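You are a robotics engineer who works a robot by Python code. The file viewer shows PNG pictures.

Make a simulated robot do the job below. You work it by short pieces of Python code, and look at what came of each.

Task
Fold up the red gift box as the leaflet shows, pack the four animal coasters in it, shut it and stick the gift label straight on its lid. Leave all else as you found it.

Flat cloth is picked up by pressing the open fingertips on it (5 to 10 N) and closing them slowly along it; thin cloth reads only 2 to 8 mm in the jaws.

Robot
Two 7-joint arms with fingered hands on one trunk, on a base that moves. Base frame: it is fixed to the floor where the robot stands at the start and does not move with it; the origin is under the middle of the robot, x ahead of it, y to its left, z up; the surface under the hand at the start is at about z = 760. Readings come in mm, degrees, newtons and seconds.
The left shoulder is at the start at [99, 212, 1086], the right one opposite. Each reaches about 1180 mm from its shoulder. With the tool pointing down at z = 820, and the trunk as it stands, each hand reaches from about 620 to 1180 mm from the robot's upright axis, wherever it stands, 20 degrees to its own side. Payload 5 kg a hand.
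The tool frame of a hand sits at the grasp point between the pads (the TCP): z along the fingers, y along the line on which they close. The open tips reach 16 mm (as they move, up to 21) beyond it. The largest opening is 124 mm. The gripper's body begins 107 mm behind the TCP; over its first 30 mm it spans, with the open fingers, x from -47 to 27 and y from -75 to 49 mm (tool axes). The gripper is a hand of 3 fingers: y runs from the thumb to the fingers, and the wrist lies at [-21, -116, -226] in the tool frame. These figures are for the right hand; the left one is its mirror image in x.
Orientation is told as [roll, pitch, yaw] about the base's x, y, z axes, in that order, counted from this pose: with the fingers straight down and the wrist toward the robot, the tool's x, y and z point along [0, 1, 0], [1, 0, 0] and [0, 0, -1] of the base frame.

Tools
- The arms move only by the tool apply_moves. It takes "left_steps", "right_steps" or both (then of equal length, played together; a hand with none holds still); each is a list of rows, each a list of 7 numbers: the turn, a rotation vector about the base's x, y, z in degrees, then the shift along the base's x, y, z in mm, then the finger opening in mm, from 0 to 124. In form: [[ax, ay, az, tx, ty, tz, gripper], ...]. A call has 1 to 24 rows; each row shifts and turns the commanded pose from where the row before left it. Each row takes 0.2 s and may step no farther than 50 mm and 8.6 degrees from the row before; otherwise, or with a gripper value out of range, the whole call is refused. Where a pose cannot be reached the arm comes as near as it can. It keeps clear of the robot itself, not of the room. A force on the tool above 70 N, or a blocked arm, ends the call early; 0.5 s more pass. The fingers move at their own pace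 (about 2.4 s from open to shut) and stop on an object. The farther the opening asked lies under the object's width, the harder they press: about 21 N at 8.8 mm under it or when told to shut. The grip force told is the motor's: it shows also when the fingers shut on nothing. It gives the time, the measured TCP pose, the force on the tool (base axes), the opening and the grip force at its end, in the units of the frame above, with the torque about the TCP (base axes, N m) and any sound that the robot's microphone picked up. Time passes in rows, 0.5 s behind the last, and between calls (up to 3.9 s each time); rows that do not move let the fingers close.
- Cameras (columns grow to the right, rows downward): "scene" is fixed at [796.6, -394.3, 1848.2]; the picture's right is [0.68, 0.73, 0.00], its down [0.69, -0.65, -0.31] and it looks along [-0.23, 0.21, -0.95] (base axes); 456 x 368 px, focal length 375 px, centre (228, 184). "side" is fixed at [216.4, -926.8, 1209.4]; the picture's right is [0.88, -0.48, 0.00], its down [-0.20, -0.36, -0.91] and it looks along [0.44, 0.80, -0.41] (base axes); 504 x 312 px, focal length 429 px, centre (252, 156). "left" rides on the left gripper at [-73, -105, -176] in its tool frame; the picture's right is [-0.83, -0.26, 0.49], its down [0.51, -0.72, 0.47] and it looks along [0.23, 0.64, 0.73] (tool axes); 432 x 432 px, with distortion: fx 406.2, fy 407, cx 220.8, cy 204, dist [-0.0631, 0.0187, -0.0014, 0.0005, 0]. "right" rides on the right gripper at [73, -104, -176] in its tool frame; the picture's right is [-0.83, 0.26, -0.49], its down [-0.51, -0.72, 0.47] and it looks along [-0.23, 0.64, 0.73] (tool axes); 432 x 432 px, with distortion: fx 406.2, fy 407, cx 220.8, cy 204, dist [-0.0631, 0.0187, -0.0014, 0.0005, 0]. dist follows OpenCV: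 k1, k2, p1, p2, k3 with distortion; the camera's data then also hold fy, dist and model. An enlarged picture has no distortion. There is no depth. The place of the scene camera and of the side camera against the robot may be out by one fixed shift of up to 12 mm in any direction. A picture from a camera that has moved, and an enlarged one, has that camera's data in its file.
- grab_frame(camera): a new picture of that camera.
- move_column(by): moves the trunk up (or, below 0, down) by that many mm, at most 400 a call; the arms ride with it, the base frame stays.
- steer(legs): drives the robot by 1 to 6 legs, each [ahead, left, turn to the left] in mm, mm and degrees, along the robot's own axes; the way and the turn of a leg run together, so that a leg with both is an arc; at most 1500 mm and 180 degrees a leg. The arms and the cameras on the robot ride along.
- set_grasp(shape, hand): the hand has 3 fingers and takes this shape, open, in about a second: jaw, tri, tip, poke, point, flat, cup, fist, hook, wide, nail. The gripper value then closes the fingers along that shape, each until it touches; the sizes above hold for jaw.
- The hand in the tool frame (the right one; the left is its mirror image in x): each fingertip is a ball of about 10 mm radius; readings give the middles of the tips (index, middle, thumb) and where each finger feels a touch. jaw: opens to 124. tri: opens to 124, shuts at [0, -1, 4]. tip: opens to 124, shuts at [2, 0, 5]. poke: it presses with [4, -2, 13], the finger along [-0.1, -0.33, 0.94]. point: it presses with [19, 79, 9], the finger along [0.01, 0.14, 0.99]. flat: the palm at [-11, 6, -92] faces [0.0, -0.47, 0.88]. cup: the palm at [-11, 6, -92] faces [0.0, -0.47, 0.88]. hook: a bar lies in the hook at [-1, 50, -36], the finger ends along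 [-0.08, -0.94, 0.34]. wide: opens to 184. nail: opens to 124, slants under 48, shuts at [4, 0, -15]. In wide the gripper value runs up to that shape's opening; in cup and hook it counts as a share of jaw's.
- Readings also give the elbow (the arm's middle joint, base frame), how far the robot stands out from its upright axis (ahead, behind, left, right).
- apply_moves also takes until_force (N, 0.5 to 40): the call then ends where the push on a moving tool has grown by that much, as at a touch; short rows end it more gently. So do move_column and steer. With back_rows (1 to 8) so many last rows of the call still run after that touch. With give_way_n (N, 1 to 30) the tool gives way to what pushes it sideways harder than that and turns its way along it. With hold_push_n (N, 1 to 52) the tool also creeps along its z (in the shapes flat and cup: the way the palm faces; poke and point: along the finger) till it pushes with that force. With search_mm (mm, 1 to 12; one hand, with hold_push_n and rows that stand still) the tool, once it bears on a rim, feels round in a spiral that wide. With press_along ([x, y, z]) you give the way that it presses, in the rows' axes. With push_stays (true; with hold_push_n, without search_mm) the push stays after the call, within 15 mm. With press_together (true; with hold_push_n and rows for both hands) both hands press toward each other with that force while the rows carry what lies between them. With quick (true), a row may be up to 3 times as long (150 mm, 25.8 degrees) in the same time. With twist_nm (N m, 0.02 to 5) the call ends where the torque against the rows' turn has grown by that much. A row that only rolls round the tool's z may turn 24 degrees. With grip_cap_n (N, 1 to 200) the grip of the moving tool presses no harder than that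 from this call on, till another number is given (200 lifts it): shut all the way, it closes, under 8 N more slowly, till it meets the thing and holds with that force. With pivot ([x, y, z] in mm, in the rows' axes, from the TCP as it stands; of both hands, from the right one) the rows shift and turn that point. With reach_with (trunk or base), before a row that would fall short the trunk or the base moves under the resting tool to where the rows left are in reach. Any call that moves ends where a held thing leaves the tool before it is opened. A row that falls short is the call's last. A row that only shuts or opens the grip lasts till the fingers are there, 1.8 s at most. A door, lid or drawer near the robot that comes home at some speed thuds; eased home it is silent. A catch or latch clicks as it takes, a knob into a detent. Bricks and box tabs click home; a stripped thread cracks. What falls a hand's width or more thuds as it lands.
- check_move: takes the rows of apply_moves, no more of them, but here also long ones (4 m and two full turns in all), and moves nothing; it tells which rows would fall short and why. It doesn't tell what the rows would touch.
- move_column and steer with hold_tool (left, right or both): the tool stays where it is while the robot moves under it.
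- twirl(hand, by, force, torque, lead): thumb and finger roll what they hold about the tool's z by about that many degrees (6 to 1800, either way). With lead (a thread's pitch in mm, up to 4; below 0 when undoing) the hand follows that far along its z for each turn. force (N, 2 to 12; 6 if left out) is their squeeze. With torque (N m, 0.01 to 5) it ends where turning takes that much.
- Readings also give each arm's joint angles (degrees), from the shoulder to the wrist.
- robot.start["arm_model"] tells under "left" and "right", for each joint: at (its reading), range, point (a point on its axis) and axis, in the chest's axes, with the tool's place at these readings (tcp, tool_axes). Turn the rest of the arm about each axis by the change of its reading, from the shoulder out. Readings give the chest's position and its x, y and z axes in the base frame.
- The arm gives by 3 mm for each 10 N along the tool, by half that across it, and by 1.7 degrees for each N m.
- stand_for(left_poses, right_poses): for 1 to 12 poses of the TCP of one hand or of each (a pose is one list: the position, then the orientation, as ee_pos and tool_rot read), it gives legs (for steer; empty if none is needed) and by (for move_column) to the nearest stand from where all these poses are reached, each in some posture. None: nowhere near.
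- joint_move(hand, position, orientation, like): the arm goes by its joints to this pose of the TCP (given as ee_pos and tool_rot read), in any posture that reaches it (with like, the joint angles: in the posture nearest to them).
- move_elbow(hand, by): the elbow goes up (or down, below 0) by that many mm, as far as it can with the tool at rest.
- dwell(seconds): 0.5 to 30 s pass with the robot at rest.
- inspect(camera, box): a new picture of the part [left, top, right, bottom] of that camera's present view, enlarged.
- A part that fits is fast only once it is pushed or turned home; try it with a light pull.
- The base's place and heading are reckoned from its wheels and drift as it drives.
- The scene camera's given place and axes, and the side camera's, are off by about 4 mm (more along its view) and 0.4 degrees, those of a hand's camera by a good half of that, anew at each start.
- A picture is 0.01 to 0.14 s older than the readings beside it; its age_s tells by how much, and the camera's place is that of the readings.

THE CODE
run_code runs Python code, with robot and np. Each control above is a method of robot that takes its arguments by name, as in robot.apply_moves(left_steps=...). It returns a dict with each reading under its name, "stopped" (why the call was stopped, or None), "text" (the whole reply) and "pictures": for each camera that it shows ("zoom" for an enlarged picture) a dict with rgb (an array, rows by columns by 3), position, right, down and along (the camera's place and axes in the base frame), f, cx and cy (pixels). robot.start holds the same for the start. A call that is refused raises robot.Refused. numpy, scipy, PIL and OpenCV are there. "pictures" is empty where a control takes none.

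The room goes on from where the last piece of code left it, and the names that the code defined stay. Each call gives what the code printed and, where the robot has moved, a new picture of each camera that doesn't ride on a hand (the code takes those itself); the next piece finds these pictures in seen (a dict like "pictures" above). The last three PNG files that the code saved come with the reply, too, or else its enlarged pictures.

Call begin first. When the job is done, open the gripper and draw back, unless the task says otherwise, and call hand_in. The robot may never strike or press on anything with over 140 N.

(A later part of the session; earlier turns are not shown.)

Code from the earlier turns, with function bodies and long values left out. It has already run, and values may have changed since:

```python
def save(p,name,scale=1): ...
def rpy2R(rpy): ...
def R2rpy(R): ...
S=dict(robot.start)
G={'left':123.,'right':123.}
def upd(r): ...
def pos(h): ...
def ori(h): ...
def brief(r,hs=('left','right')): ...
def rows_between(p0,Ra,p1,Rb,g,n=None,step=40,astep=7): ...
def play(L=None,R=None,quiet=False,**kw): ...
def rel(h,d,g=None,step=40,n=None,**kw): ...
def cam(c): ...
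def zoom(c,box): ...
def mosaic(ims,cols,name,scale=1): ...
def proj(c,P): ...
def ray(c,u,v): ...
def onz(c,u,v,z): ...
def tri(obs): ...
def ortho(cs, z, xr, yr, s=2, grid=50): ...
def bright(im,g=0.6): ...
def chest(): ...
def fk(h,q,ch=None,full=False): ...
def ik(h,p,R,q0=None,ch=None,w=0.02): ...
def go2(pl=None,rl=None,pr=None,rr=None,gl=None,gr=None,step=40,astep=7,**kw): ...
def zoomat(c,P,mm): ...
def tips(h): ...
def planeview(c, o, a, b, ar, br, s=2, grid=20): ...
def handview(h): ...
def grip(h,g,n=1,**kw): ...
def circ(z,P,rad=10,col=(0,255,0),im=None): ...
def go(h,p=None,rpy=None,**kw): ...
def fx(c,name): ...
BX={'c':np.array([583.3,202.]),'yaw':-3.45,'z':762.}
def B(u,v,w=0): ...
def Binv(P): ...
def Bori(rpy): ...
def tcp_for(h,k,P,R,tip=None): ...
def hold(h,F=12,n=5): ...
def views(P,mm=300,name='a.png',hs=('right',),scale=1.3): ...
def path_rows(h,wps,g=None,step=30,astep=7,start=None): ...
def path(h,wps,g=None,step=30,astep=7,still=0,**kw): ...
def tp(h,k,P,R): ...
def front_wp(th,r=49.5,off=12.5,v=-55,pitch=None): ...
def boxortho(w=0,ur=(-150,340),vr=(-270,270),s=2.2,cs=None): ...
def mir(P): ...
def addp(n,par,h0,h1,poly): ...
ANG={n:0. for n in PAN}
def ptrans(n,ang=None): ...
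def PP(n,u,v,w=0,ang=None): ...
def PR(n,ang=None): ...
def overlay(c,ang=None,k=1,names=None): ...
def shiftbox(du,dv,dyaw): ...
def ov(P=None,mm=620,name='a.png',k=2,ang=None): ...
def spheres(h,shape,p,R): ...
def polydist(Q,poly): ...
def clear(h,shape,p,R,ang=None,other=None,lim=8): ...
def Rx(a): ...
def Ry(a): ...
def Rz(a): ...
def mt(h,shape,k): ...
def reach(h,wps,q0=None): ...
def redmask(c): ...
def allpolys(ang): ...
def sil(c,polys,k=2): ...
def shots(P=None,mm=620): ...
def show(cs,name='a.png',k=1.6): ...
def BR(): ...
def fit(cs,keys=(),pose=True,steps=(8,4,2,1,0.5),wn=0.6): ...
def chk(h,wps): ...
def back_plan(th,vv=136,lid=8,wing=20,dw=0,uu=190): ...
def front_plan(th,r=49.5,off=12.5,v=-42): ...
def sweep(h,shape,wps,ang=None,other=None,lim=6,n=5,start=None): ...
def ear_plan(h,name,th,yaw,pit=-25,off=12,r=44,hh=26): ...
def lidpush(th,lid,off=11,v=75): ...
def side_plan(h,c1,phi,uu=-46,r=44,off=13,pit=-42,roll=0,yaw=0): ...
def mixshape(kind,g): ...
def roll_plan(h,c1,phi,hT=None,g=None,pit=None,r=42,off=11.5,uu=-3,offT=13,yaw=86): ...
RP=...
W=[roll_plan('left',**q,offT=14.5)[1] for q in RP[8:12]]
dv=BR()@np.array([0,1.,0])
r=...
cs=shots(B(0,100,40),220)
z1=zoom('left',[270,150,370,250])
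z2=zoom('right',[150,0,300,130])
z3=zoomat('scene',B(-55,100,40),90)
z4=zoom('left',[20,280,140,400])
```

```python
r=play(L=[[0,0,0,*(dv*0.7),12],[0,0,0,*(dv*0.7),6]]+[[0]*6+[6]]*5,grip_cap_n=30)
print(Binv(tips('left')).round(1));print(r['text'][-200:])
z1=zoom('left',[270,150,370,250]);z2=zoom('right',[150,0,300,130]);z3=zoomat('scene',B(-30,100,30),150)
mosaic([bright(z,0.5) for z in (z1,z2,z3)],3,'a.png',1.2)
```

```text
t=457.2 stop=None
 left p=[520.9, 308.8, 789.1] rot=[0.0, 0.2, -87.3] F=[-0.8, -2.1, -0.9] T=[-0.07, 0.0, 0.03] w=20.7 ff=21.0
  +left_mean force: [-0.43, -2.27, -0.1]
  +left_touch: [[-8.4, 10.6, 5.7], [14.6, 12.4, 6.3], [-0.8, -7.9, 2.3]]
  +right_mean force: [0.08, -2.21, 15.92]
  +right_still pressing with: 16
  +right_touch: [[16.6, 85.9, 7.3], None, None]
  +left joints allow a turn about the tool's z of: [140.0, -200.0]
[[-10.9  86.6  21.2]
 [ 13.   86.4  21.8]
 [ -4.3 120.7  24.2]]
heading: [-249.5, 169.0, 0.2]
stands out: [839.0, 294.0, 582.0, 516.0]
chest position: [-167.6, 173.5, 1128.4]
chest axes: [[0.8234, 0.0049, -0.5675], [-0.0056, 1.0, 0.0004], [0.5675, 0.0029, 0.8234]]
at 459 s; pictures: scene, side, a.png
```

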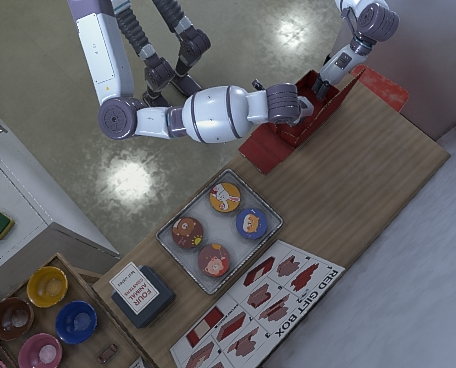

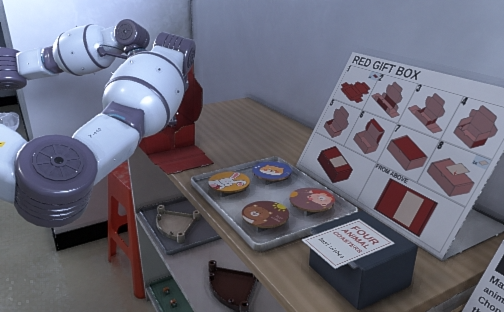

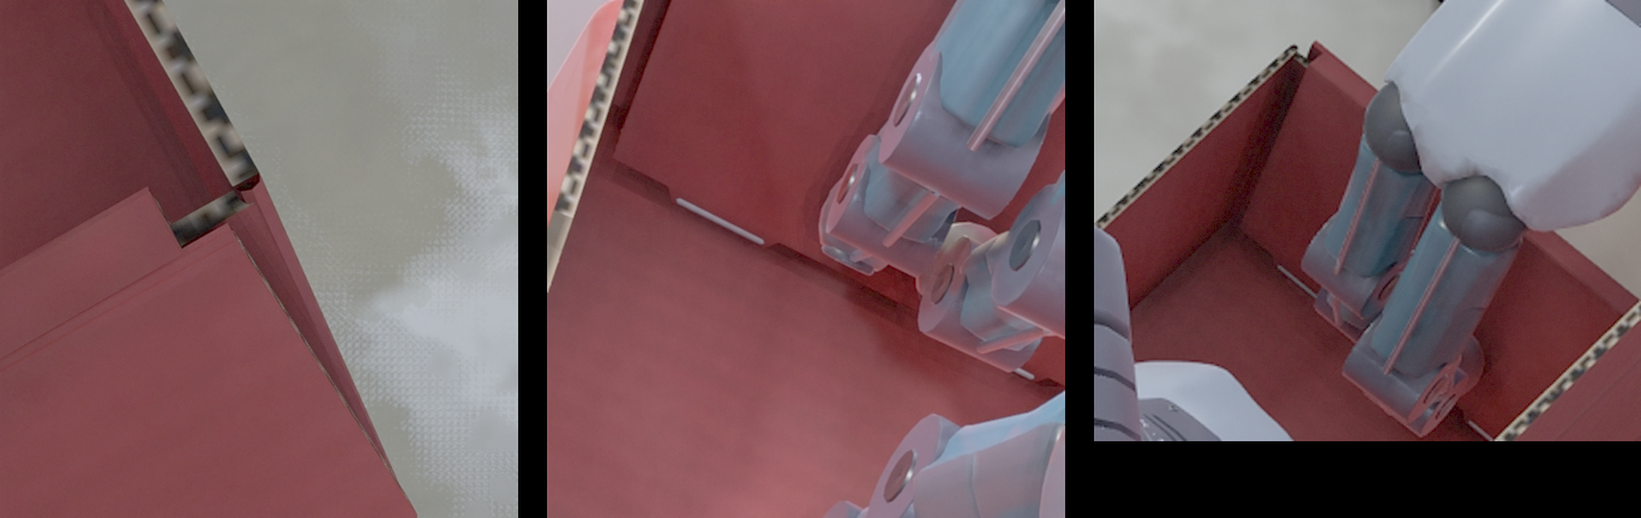

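```python
r=play(L=[[0]*6+[0]]*10)
print(Binv(tips('left')).round(1),S['left_fingertips']);print([k for k in r if 'sound' in k or 'mic' in k])
r=upd(robot.dwell(seconds=3));print(r['left_gripper_width'],S['left_fingertips'])
z2=zoom('right',[150,0,300,130]);z3=zoomat('scene',B(-30,100,30),150)
mosaic([bright(z,0.5) for z in (z2,z3)],2,'a.png',1.4)
```

```text
t=462.3 stop=None
 left p=[521.0, 312.9, 789.9] rot=[0.0, 0.4, -87.4] F=[-0.9, 4.8, -0.1] T=[0.03, 0.01, 0.02] w=12.8 ff=21.3
  +left_mean force: [-0.64, 2.94, -0.09]
  +left_touch: [[-8.3, 4.3, 3.3], [15.2, 5.0, 3.9], [-0.3, -5.2, 2.5]]
  +right_mean force: [-0.15, -2.51, 16.15]
  +right_still pressing with: 16
  +right_touch: [[16.5, 86.0, 6.7], None, None]
  +left joints allow a turn about the tool's z of: [140.0, -200.0]
[[-10.7  96.   23. ]
 [ 13.6  95.9  23.9]
 [ -1.9 121.8  25.2]] [[-8.8, 12.9, 3.8], [15.5, 13.4, 2.9], [0.5, -12.8, 1.8]]
[]
13.0 [[-8.8, 12.9, 3.8], [15.5, 13.4, 2.9], [0.5, -12.8, 1.8]]
at 465 s; pictures: scene, side, a.png
```

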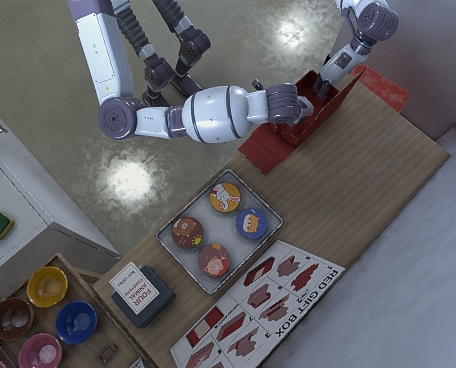

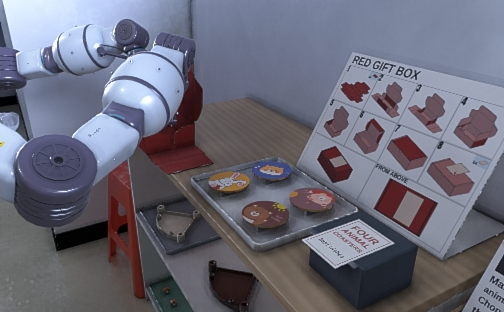

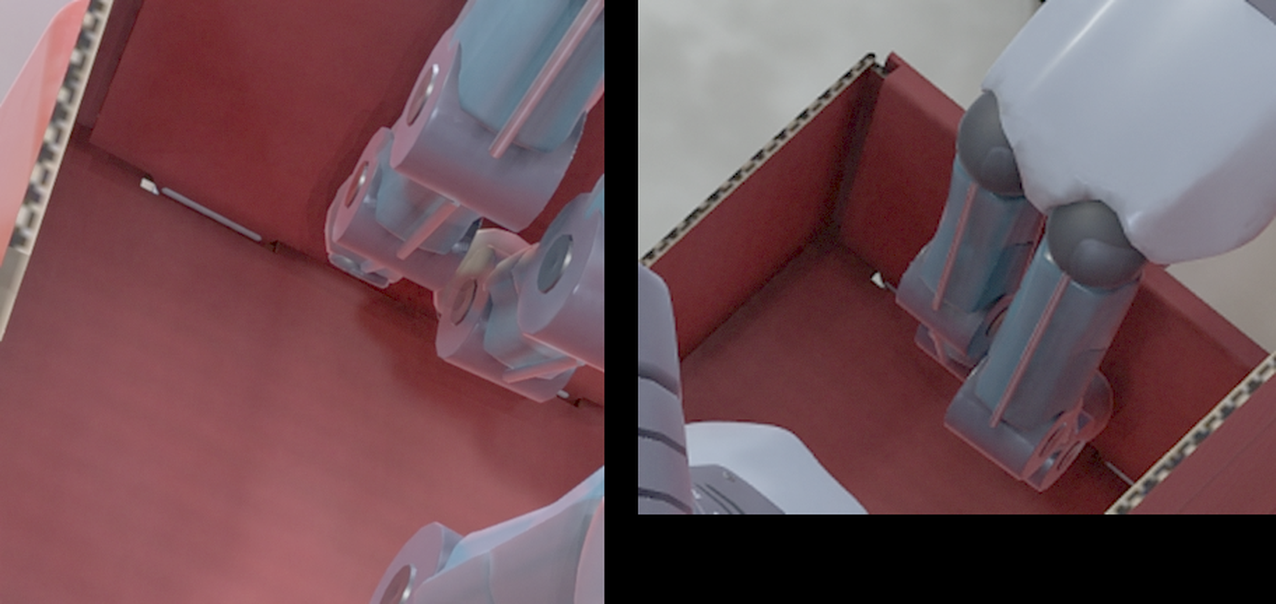

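```python
r=play(L=[[0,0,0,0,0,0,24]]+[[0,0,0,*(-dv*2),36]]+[[0]*6+[36]]*3);print(r['text'][-250:])
r=rel('left',[0,0,75],n=5,quiet=True)
go('left',pos('left')+[-40,110,10],[0,-20,-70],quiet=True)
ANG.update(outL=90,topL=90,inL=90,feL=90,beL=90)
z2=zoom('right',[130,0,330,170]);z3=zoomat('scene',B(0,100,30),200)
mosaic([bright(z,0.5) for z in (z2,z3)],2,'a.png',1.6)
save(overlay(cam('left'),None,1.6),'b.png')
```

```text
t=468.6 stop=None
 left p=[521.3, 308.4, 789.1] rot=[0.0, 0.3, -87.5] F=[0.6, 0.6, 0.7] T=[0.0, -0.02, 0.04] w=34.6 ff=0.1
  +left_mean force: [0.16, -0.2, 0.1]
  +right_mean force: [0.06, -1.73, 15.75]
  +right_still pressing with: 16
  +right_touch: [[17.4, 85.5, 7.7], None, None]
  +left joints allow a turn about the tool's z of: [140.0, -200.0]
ravel left (down, up): [-307.0, 257.0]
robot x, y, heading: [-249.5, 169.0, 0.2]
stands out: [839.0, 294.0, 582.0, 516.0]
chest position: [-167.7, 173.7, 1128.4]
chest axes: [[0.8234, 0.0047, -0.5675], [-0.0056, 1.0, 0.0002], [0.5675, 0.003, 0.8234]]
at 471 s; pictures: scene, side, a.png, b.png
```

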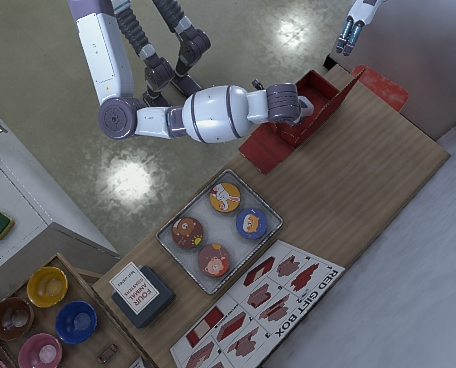

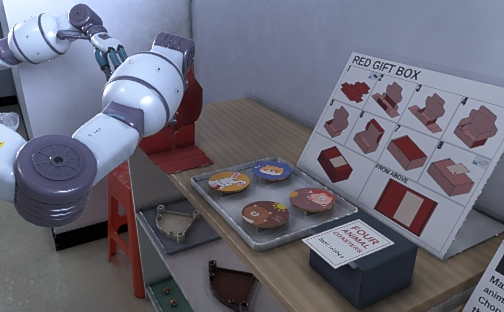

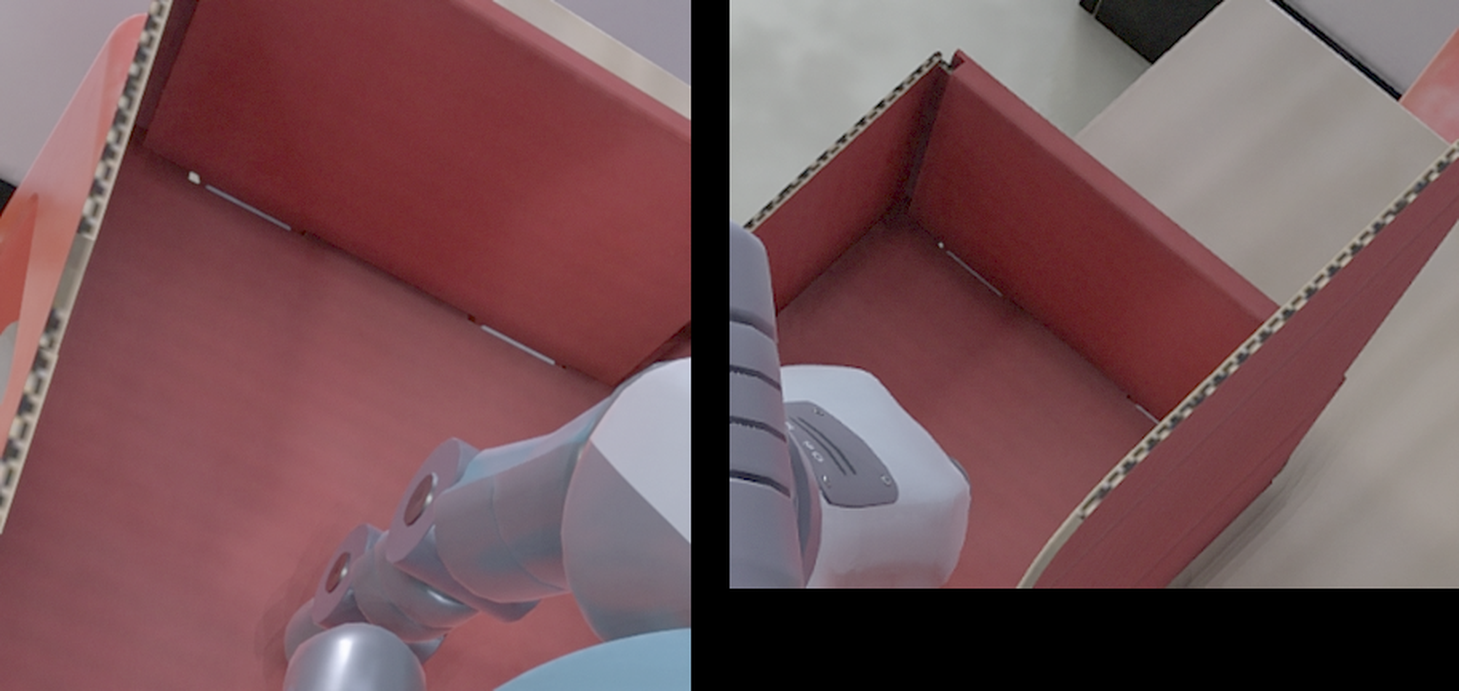

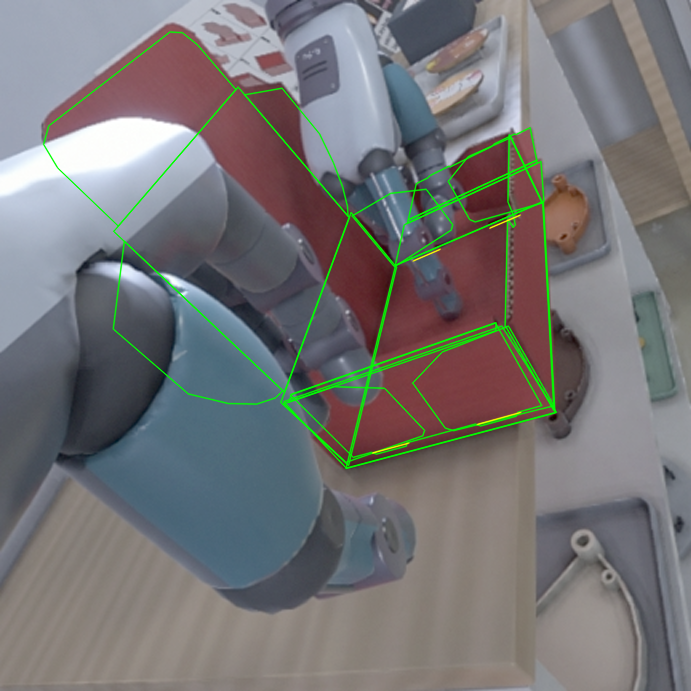

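```python
rel('right',[0,0,25],n=3,quiet=True)
Rr=ori('right');W=[(pos('right')+[-5,0,75],Rr),(pos('right')+[-50,-60,100],Rr),([450,-60,900],rpy2R([0,-25,30]))]
sweep('right','point',W);path('right',W,step=25,quiet=True)
upd(robot.set_grasp(shape='nail',hand='right'));G['right']=60
upd(robot.set_grasp(shape='point',hand='left'));G['left']=0;grip('right',60,3,quiet=True)
cs=shots(B(0,-20,80),560);fit(cs,['back','lid','front','feR','beR','inR','outR'],steps=(2,1,.5));show(cs,'a.png')
Rh=Bori([0,12,-79]);ph=tcp_for('left',0,B(0,2,10),Rh)
W=[(ph+[-30,20,110],Rh),(ph+[-5,0,85],Rh),(ph+[0,0,14],Rh)]
print(clear('left','point',ph,Rh,lim=20));sweep('left','point',W,lim=8);chk('left',W)
```

```text
fit [526.3 205.7] 1.62 {'back': 85.9, 'lid': 1.0, 'front': 89.1, 'feR': 77.2, 'beR': 78.8, 'inR': -1.5, 'outR': 2.1} 11705
ix2/base:1 ix2/table:3 md1/inL:13 md1/topL:13 md2/inL:13 md2/topL:13 md1/outL:18 th0/inL:19 th0/topL:19 md2/outL:19 md1/beL:19 md2/beL:20
every row is in reach
left fingertips at the last pose, as now bent (base frame): [[526.0, 206.0, 788.0], [541.0, 281.0, 873.0], [514.0, 237.0, 827.0]]
at 481 s; pictures: scene, side, a.png
```

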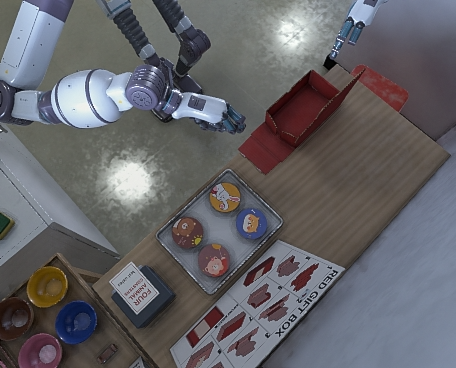

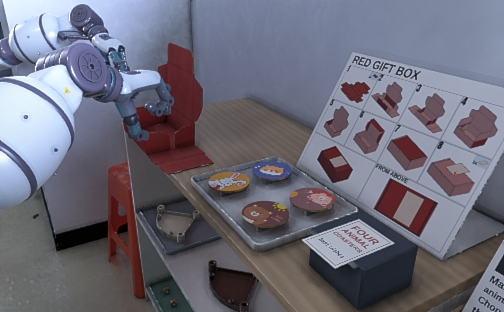

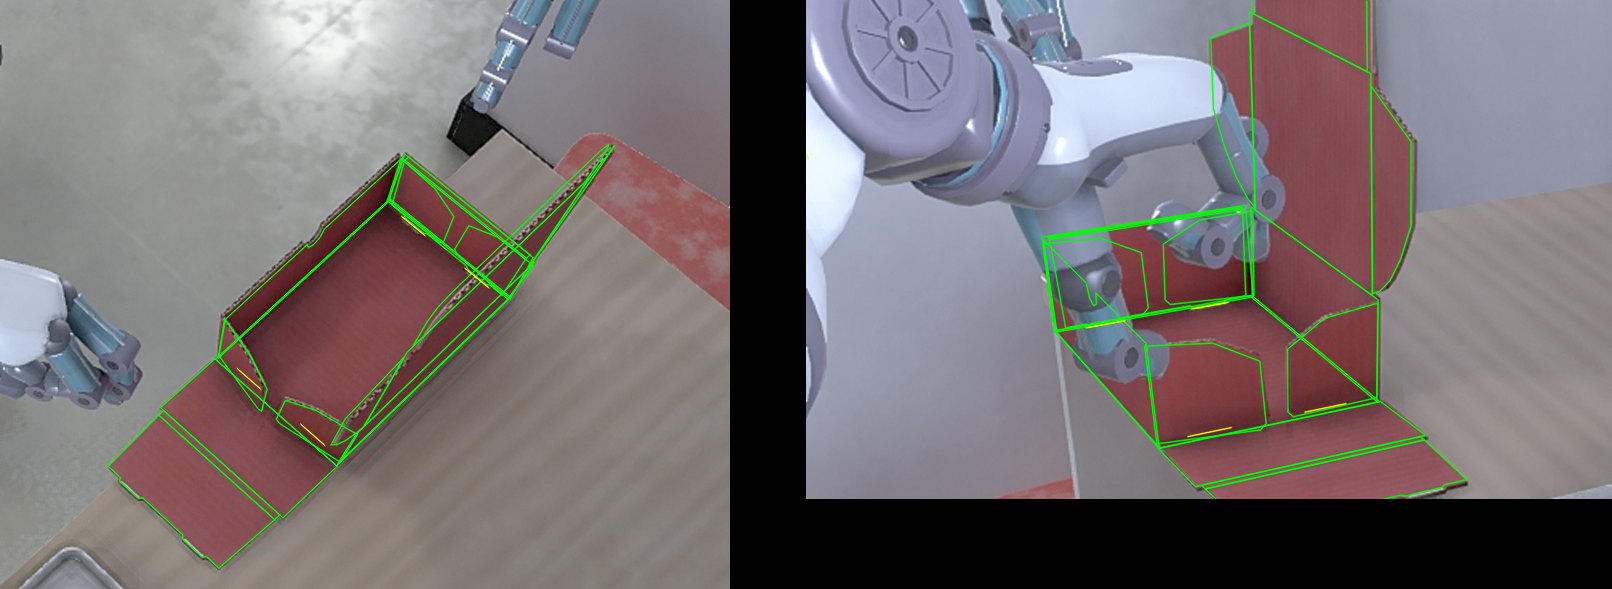

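```python
ANG.update(outR=1,inR=0,back=86,lid=0.5)
path('left',W,step=25,quiet=True)
r=rel('left',[0,0,-22],n=11,until_force=4,quiet=True)
r=hold('left',18,8);print(Binv(tips('left')[0]))
oth=('left','point',pos('left'),ori('left'))
def hookR(c1,phi,uu,vflat,roll,off=13):
    a=dict(ANG);a['outR']=c1;a['topR']=phi*.52;a['inR']=phi*.48
    R=BR()@Rx(-roll)@rpy2R([0,-42,0]);pn='outR' if vflat<175 else 'inR'
    return a,(tcp_for('right',2,PP(pn,uu,-vflat,-off,a),R,mt('right','nail60',2)),R)
HP=[(1,0,-62,160,0),(8,0,-62,160,0),(15,0,-60,160,2),(22,0,-55,162,5),(28,0,-51,166,8),(31,6,-51,185,11),(35,14,-51,205,14),(42,20,-51,221,16),(52,21,-51,221,20)]
for q in HP:
    a,w=hookR(*q);print(q,clear('right','nail60',*w,a,oth,lim=10))
w0=hookR(1,0,-62,160,0,off=18)[1]
W0=[(w0[0]+BR()@[-45,-10,30],w0[1]),(w0[0]+BR()@[-25,0,0],w0[1]),w0]
sweep('right','nail60',W0,other=oth);chk('right',W0+[hookR(*q)[1] for q in HP])
path('right',W0[:2],step=25,quiet=True);r=path('right',W0[2:],step=8,until_force=3)
print(Binv(tips('right')).round(1))
cs=shots(B(-40,-140,10),220);show(cs,'a.png');save(overlay(cam('right'),None,1.6),'b.png')
```

```text
t=488.8 stop=None
 left p=[526.4, 281.0, 784.7] rot=[-0.1, 9.5, -77.4] F=[-2.6, 5.0, 17.6] T=[-1.35, 0.01, -0.18] w=119.1 ff=0.0
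  +left_mean force: [-1.22, 3.82, 14.08]
  +left_still pressing with: 18
  +left_touch: [[-15.8, 84.8, 6.8], None, None]
  +right_mean force: [-0.09, -0.02, 0.14]
  +left joints allow a turn about the tool's z of: [150.0, -190.0]
[-2.39189418 -2.7443939   8.44946366]
(1, 0, -62, 160, 0) th2/table:-1 th2/outR:0 th2/topR:5 th1/outR:7 th2/inR:10
(8, 0, -62, 160, 0) th2/table:-1 th2/outR:0 th2/topR:5 th1/outR:7 th2/inR:10
(15, 0, -60, 160, 2) th2/table:-2 th2/outR:0 th2/topR:5 th1/outR:5 th2/inR:10
(22, 0, -55, 162, 5) th2/outR:0 th1/outR:1 th2/table:1 th2/topR:4 th1/topR:7 th2/inR:8
(28, 0, -51, 166, 8) th1/outR:-2 th2/outR:0 th1/topR:2 th2/topR:2 th1/inR:5 th2/inR:5 th2/table:8
(31, 6, -51, 185, 11) th2/inR:0 th1/inR:1 th2/topR:2 th1/topR:3 th1/outR:5 th2/outR:6
(35, 14, -51, 205, 14) th2/inR:0 th1/inR:2
(42, 20, -51, 221, 16) th2/inR:0 th1/inR:2
(52, 21, -51, 221, 20) th2/inR:0 th1/inR:2
  seg 2 0.8 th2/table:4 th2/outR:5
  seg 2 1.0 th2/table:-1 th2/outR:5
every row is in reach
right fingertips at the last pose, as now bent (base frame): [[542.0, 50.0, 905.0], [475.0, 38.0, 918.0], [481.0, 30.0, 855.0]]
t=492.9 stop=None
 right p=[503.2, 47.0, 768.5] rot=[0.0, -41.9, 1.3] F=[0.2, -0.3, 0.0] T=[0.01, -0.02, 0.01] w=60.7 ff=0.1
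  +left_still pressing with: 18
  +left_touch: [[-14.8, 85.5, 6.8], None, None]
  +right joints allow a turn about the tool's z of: [140.0, -300.0]
[[  -1.8 -157.    36. ]
 [ -68.5 -170.3   45. ]
 [ -62.1 -156.2  -17.1]]
at 493 s; pictures: scene, side, a.png, b.png
```

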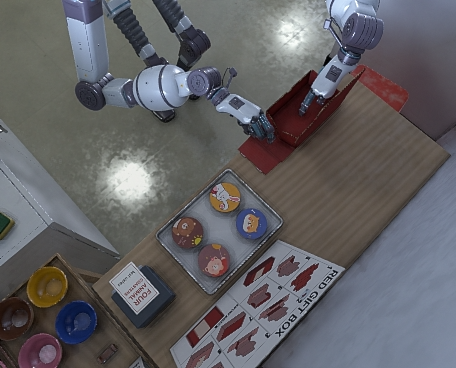

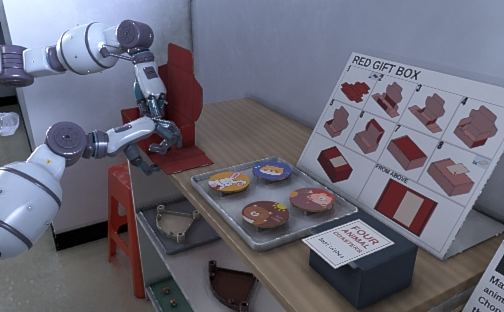

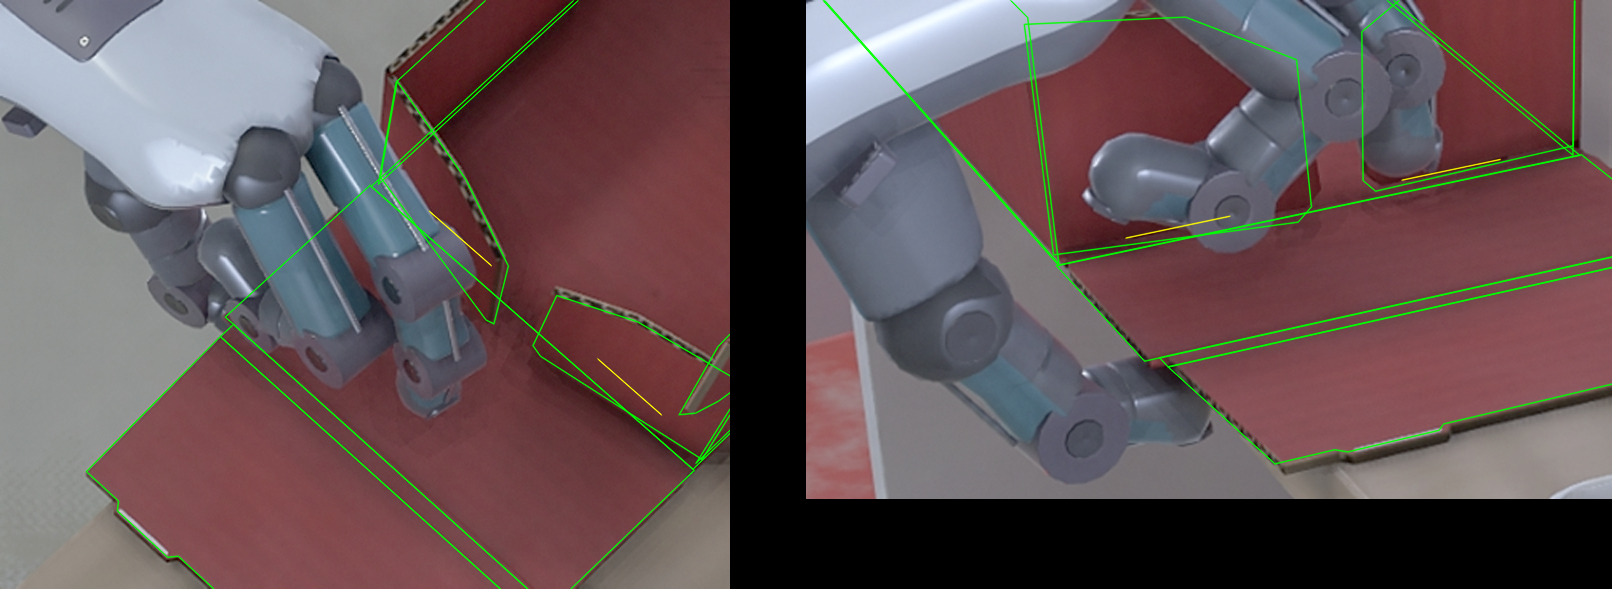

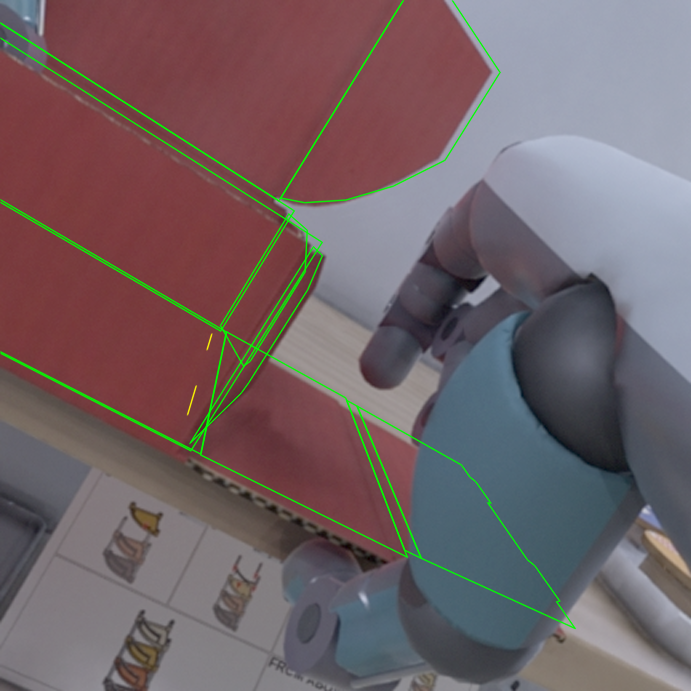

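```python
r=path('right',[hookR(*q)[1] for q in HP[:5]],step=8,still=2)
print(Binv(tips('right')).round(1))
ANG.update(outR=28);cs=shots(B(-20,-140,40),260);show(cs,'a.png')
if r.get('right_touch') and r['right_touch'][2] is not None:
    r=path('right',[hookR(*q)[1] for q in HP[5:]],step=10,still=2)
    ANG.update(hookR(*HP[-1])[0]);cs=shots(B(-20,-140,50),300);show(cs,'b.png')
```

```text
t=495.2 stop=None
 right p=[515.1, 38.8, 801.7] rot=[-11.0, -41.8, 9.0] F=[0.3, -0.6, -1.7] T=[-0.01, -0.06, 0.01] w=59.8 ff=0.1
  +left_mean force: [0.29, 3.16, 16.71]
  +left_still pressing with: 18
  +left_touch: [[-18.0, 88.1, 5.9], None, None]
  +right_mean force: [0.07, 0.16, -2.66]
  +right_touch: [None, None, [3.3, -38.8, -16.4]]
  +right joints allow a turn about the tool's z of: [140.0, -300.0]
[[   9.6 -161.    68.9]
 [ -57.  -173.4   79.3]
 [ -50.4 -169.7   17.5]]
t=499.1 stop=None
 right p=[514.4, 41.3, 877.1] rot=[-25.8, -38.6, 18.5] F=[0.3, -1.0, 0.1] T=[-0.02, 0.01, 0.01] w=60.0 ff=0.0
  +left_mean force: [2.98, -2.93, 17.65]
  +left_still pressing with: 18
  +left_touch: [[-18.4, 86.5, 7.0], None, None]
  +right_mean force: [0.33, -1.16, -0.16]
  +right_touch: [None, None, [7.3, -38.2, -11.4]]
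  +right joints allow a turn about the tool's z of: [140.0, -280.0]
at 499 s; pictures: scene, side, a.png, b.png
```

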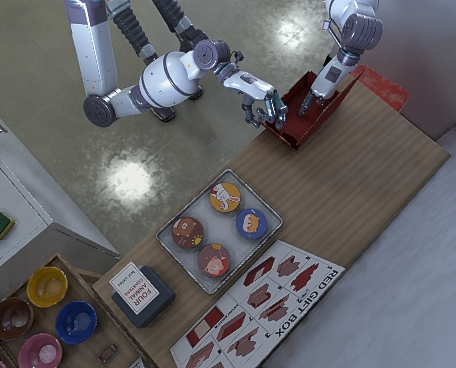

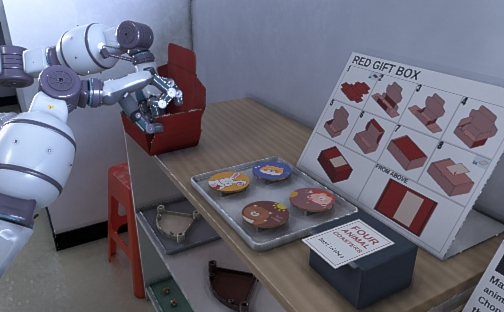

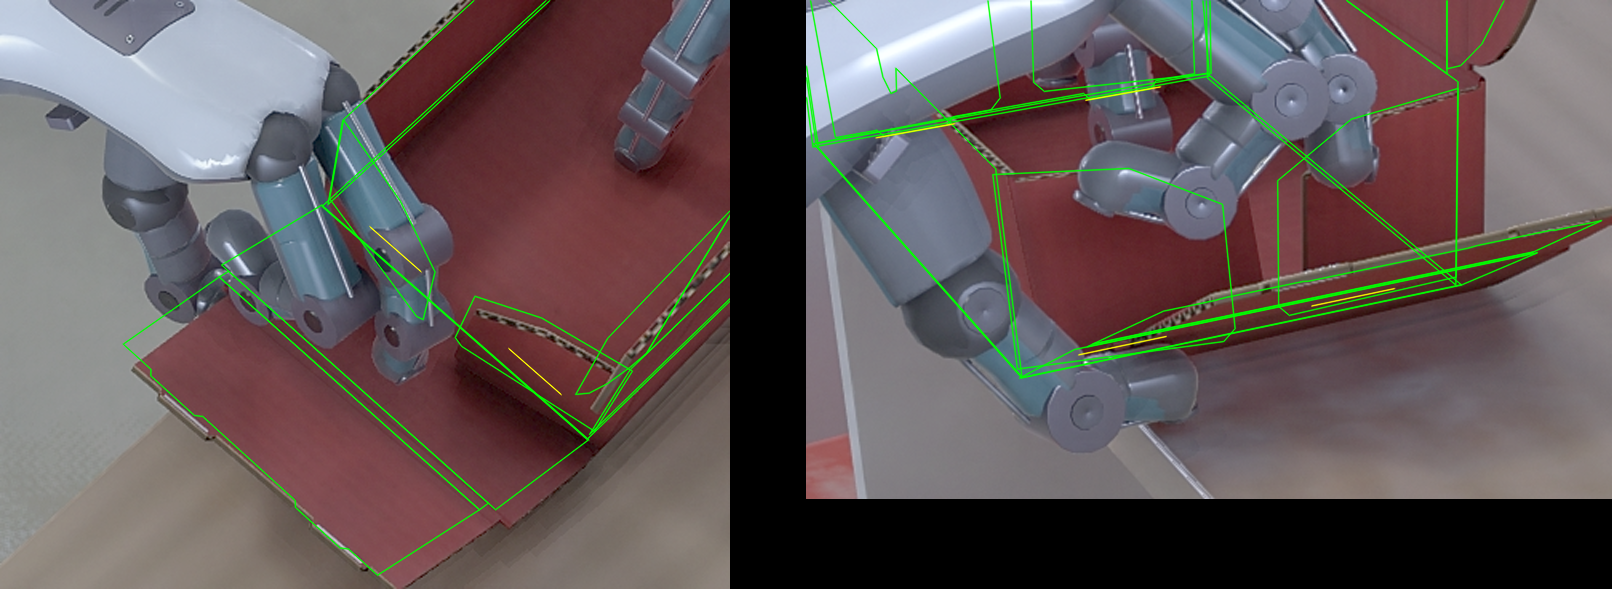

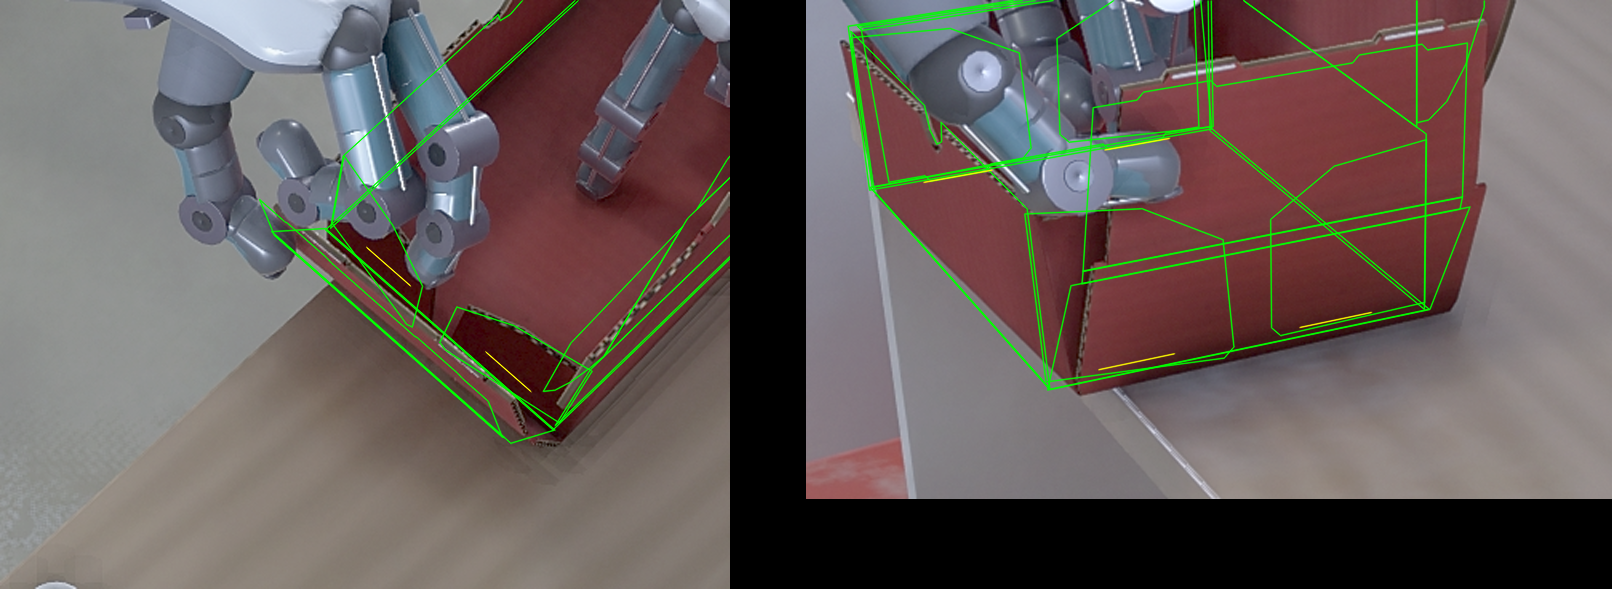

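```python
BX['yaw']+=3;BX['c']=BX['c']+[1,-3]
cs=shots(B(0,-20,80),520);fit(cs,['outR','topR','back'],steps=(2,1,.5),wn=0.35);show(cs,'a.png')
Rn,t=ptrans('inR');print('thumb in panel frame',(Binv(tips('right')[2])-t)@Rn,Binv(tips('left')[0]))
save(overlay(cam('left'),None,1.6),'b.png');save(overlay(cam('right'),None,1.6),'c.png')
```

```text
fit [528.2 202.2] 3.6 {'outR': 58.0, 'topR': 4.2, 'back': 84.9} 12886
thumb in panel frame [ -59.06293742 -216.09950418  -11.05804768] [-1.89184963 -4.11025423  8.1162091 ]
at 499 s; pictures: a.png, b.png, c.png
```

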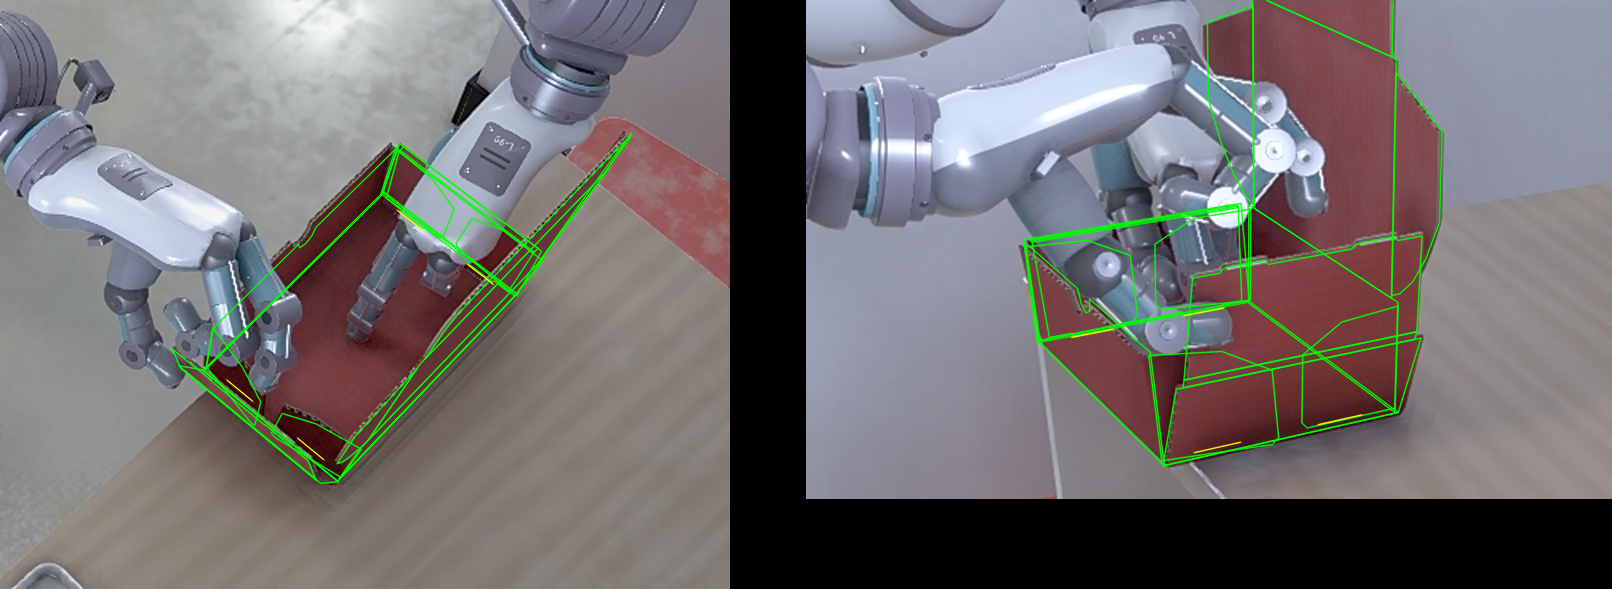

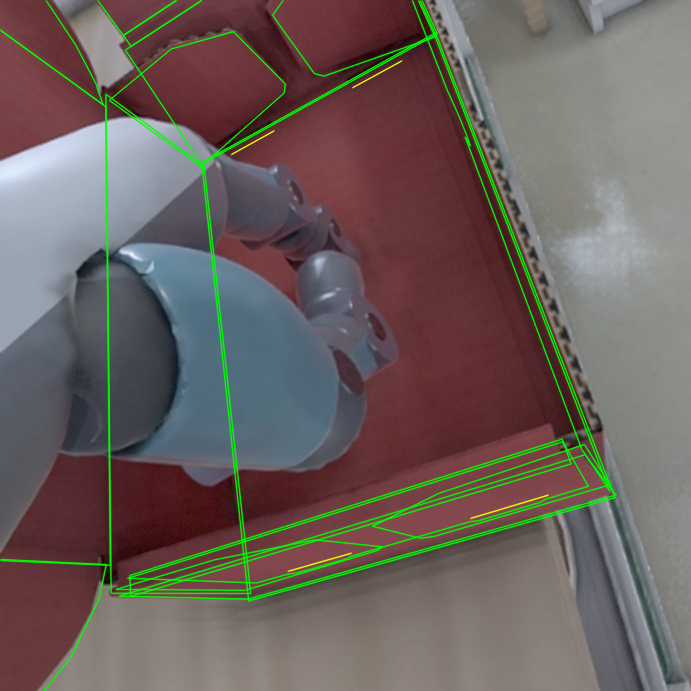

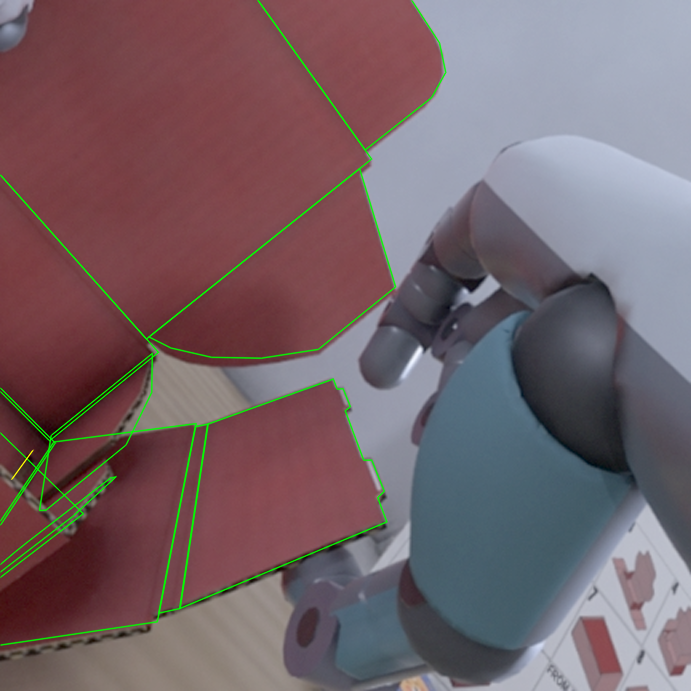

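```python
SPR=[(57,16,-51,20),(65,20,-50,20),(76,22,-50,18),(86,28,-50,14),(90,45,-50,8)]
r=path('right',[side_plan('right',c1,ph,uu,roll=ro)[1] for c1,ph,uu,ro in SPR],step=10,still=2)
ANG.update(side_plan('right',90,45)[0])
cs=shots(B(0,-60,70),400);fit(cs,[],steps=(1,.5),wn=0.35);show(cs,'a.png')
Rn,t=ptrans('inR');q=(Binv(tips('right')[2])-t)@Rn;print('thumb in panel frame',q)
if r.get('right_touch') and r['right_touch'][2] is not None and q[0]>-56:
    r=path('right',[side_plan('right',c1,ph,uu,roll=ro)[1] for c1,ph,uu,ro in [(91,62,-50,4),(91,78,-50,0),(91,90,-50,0)]],step=10,still=3)
    ANG.update(side_plan('right',91,90)[0])
    cs=shots(B(0,-60,60),320);show(cs,'b.png')
```

```text
t=502.0 stop=None
 right p=[516.5, 121.3, 894.5] rot=[-10.8, -42.0, 10.9] F=[0.1, -2.5, 1.4] T=[-0.08, 0.05, 0.07] w=59.8 ff=0.0
  +left_mean force: [3.46, -3.62, 17.98]
  +left_still pressing with: 18
  +left_touch: [[-18.3, 87.0, 7.0], None, None]
  +right_mean force: [0.46, -1.92, 1.02]
  +right_touch: [None, None, [7.7, -46.7, 2.8]]
  +right joints allow a turn about the tool's z of: [120.0, -300.0]
fit [528.2 200.2] 3.2 {} 8797
thumb in panel frame [ -51.20235697 -222.75203246  -13.4811536 ]
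t=504.2 stop=None
 right p=[515.7, 141.7, 863.0] rot=[0.0, -41.8, 3.4] F=[1.0, 0.9, 1.5] T=[0.06, 0.07, 0.0] w=59.7 ff=0.0
  +left_mean force: [3.45, -4.05, 17.99]
  +left_still pressing with: 18
  +left_touch: [[-17.9, 86.2, 6.8], None, None]
  +right_mean force: [0.55, -0.14, 1.83]
  +right_touch: [None, None, [1.8, -48.7, 0.3]]
  +right joints allow a turn about the tool's z of: [110.0, -310.0]
at 504 s; pictures: scene, side, a.png, b.png
```

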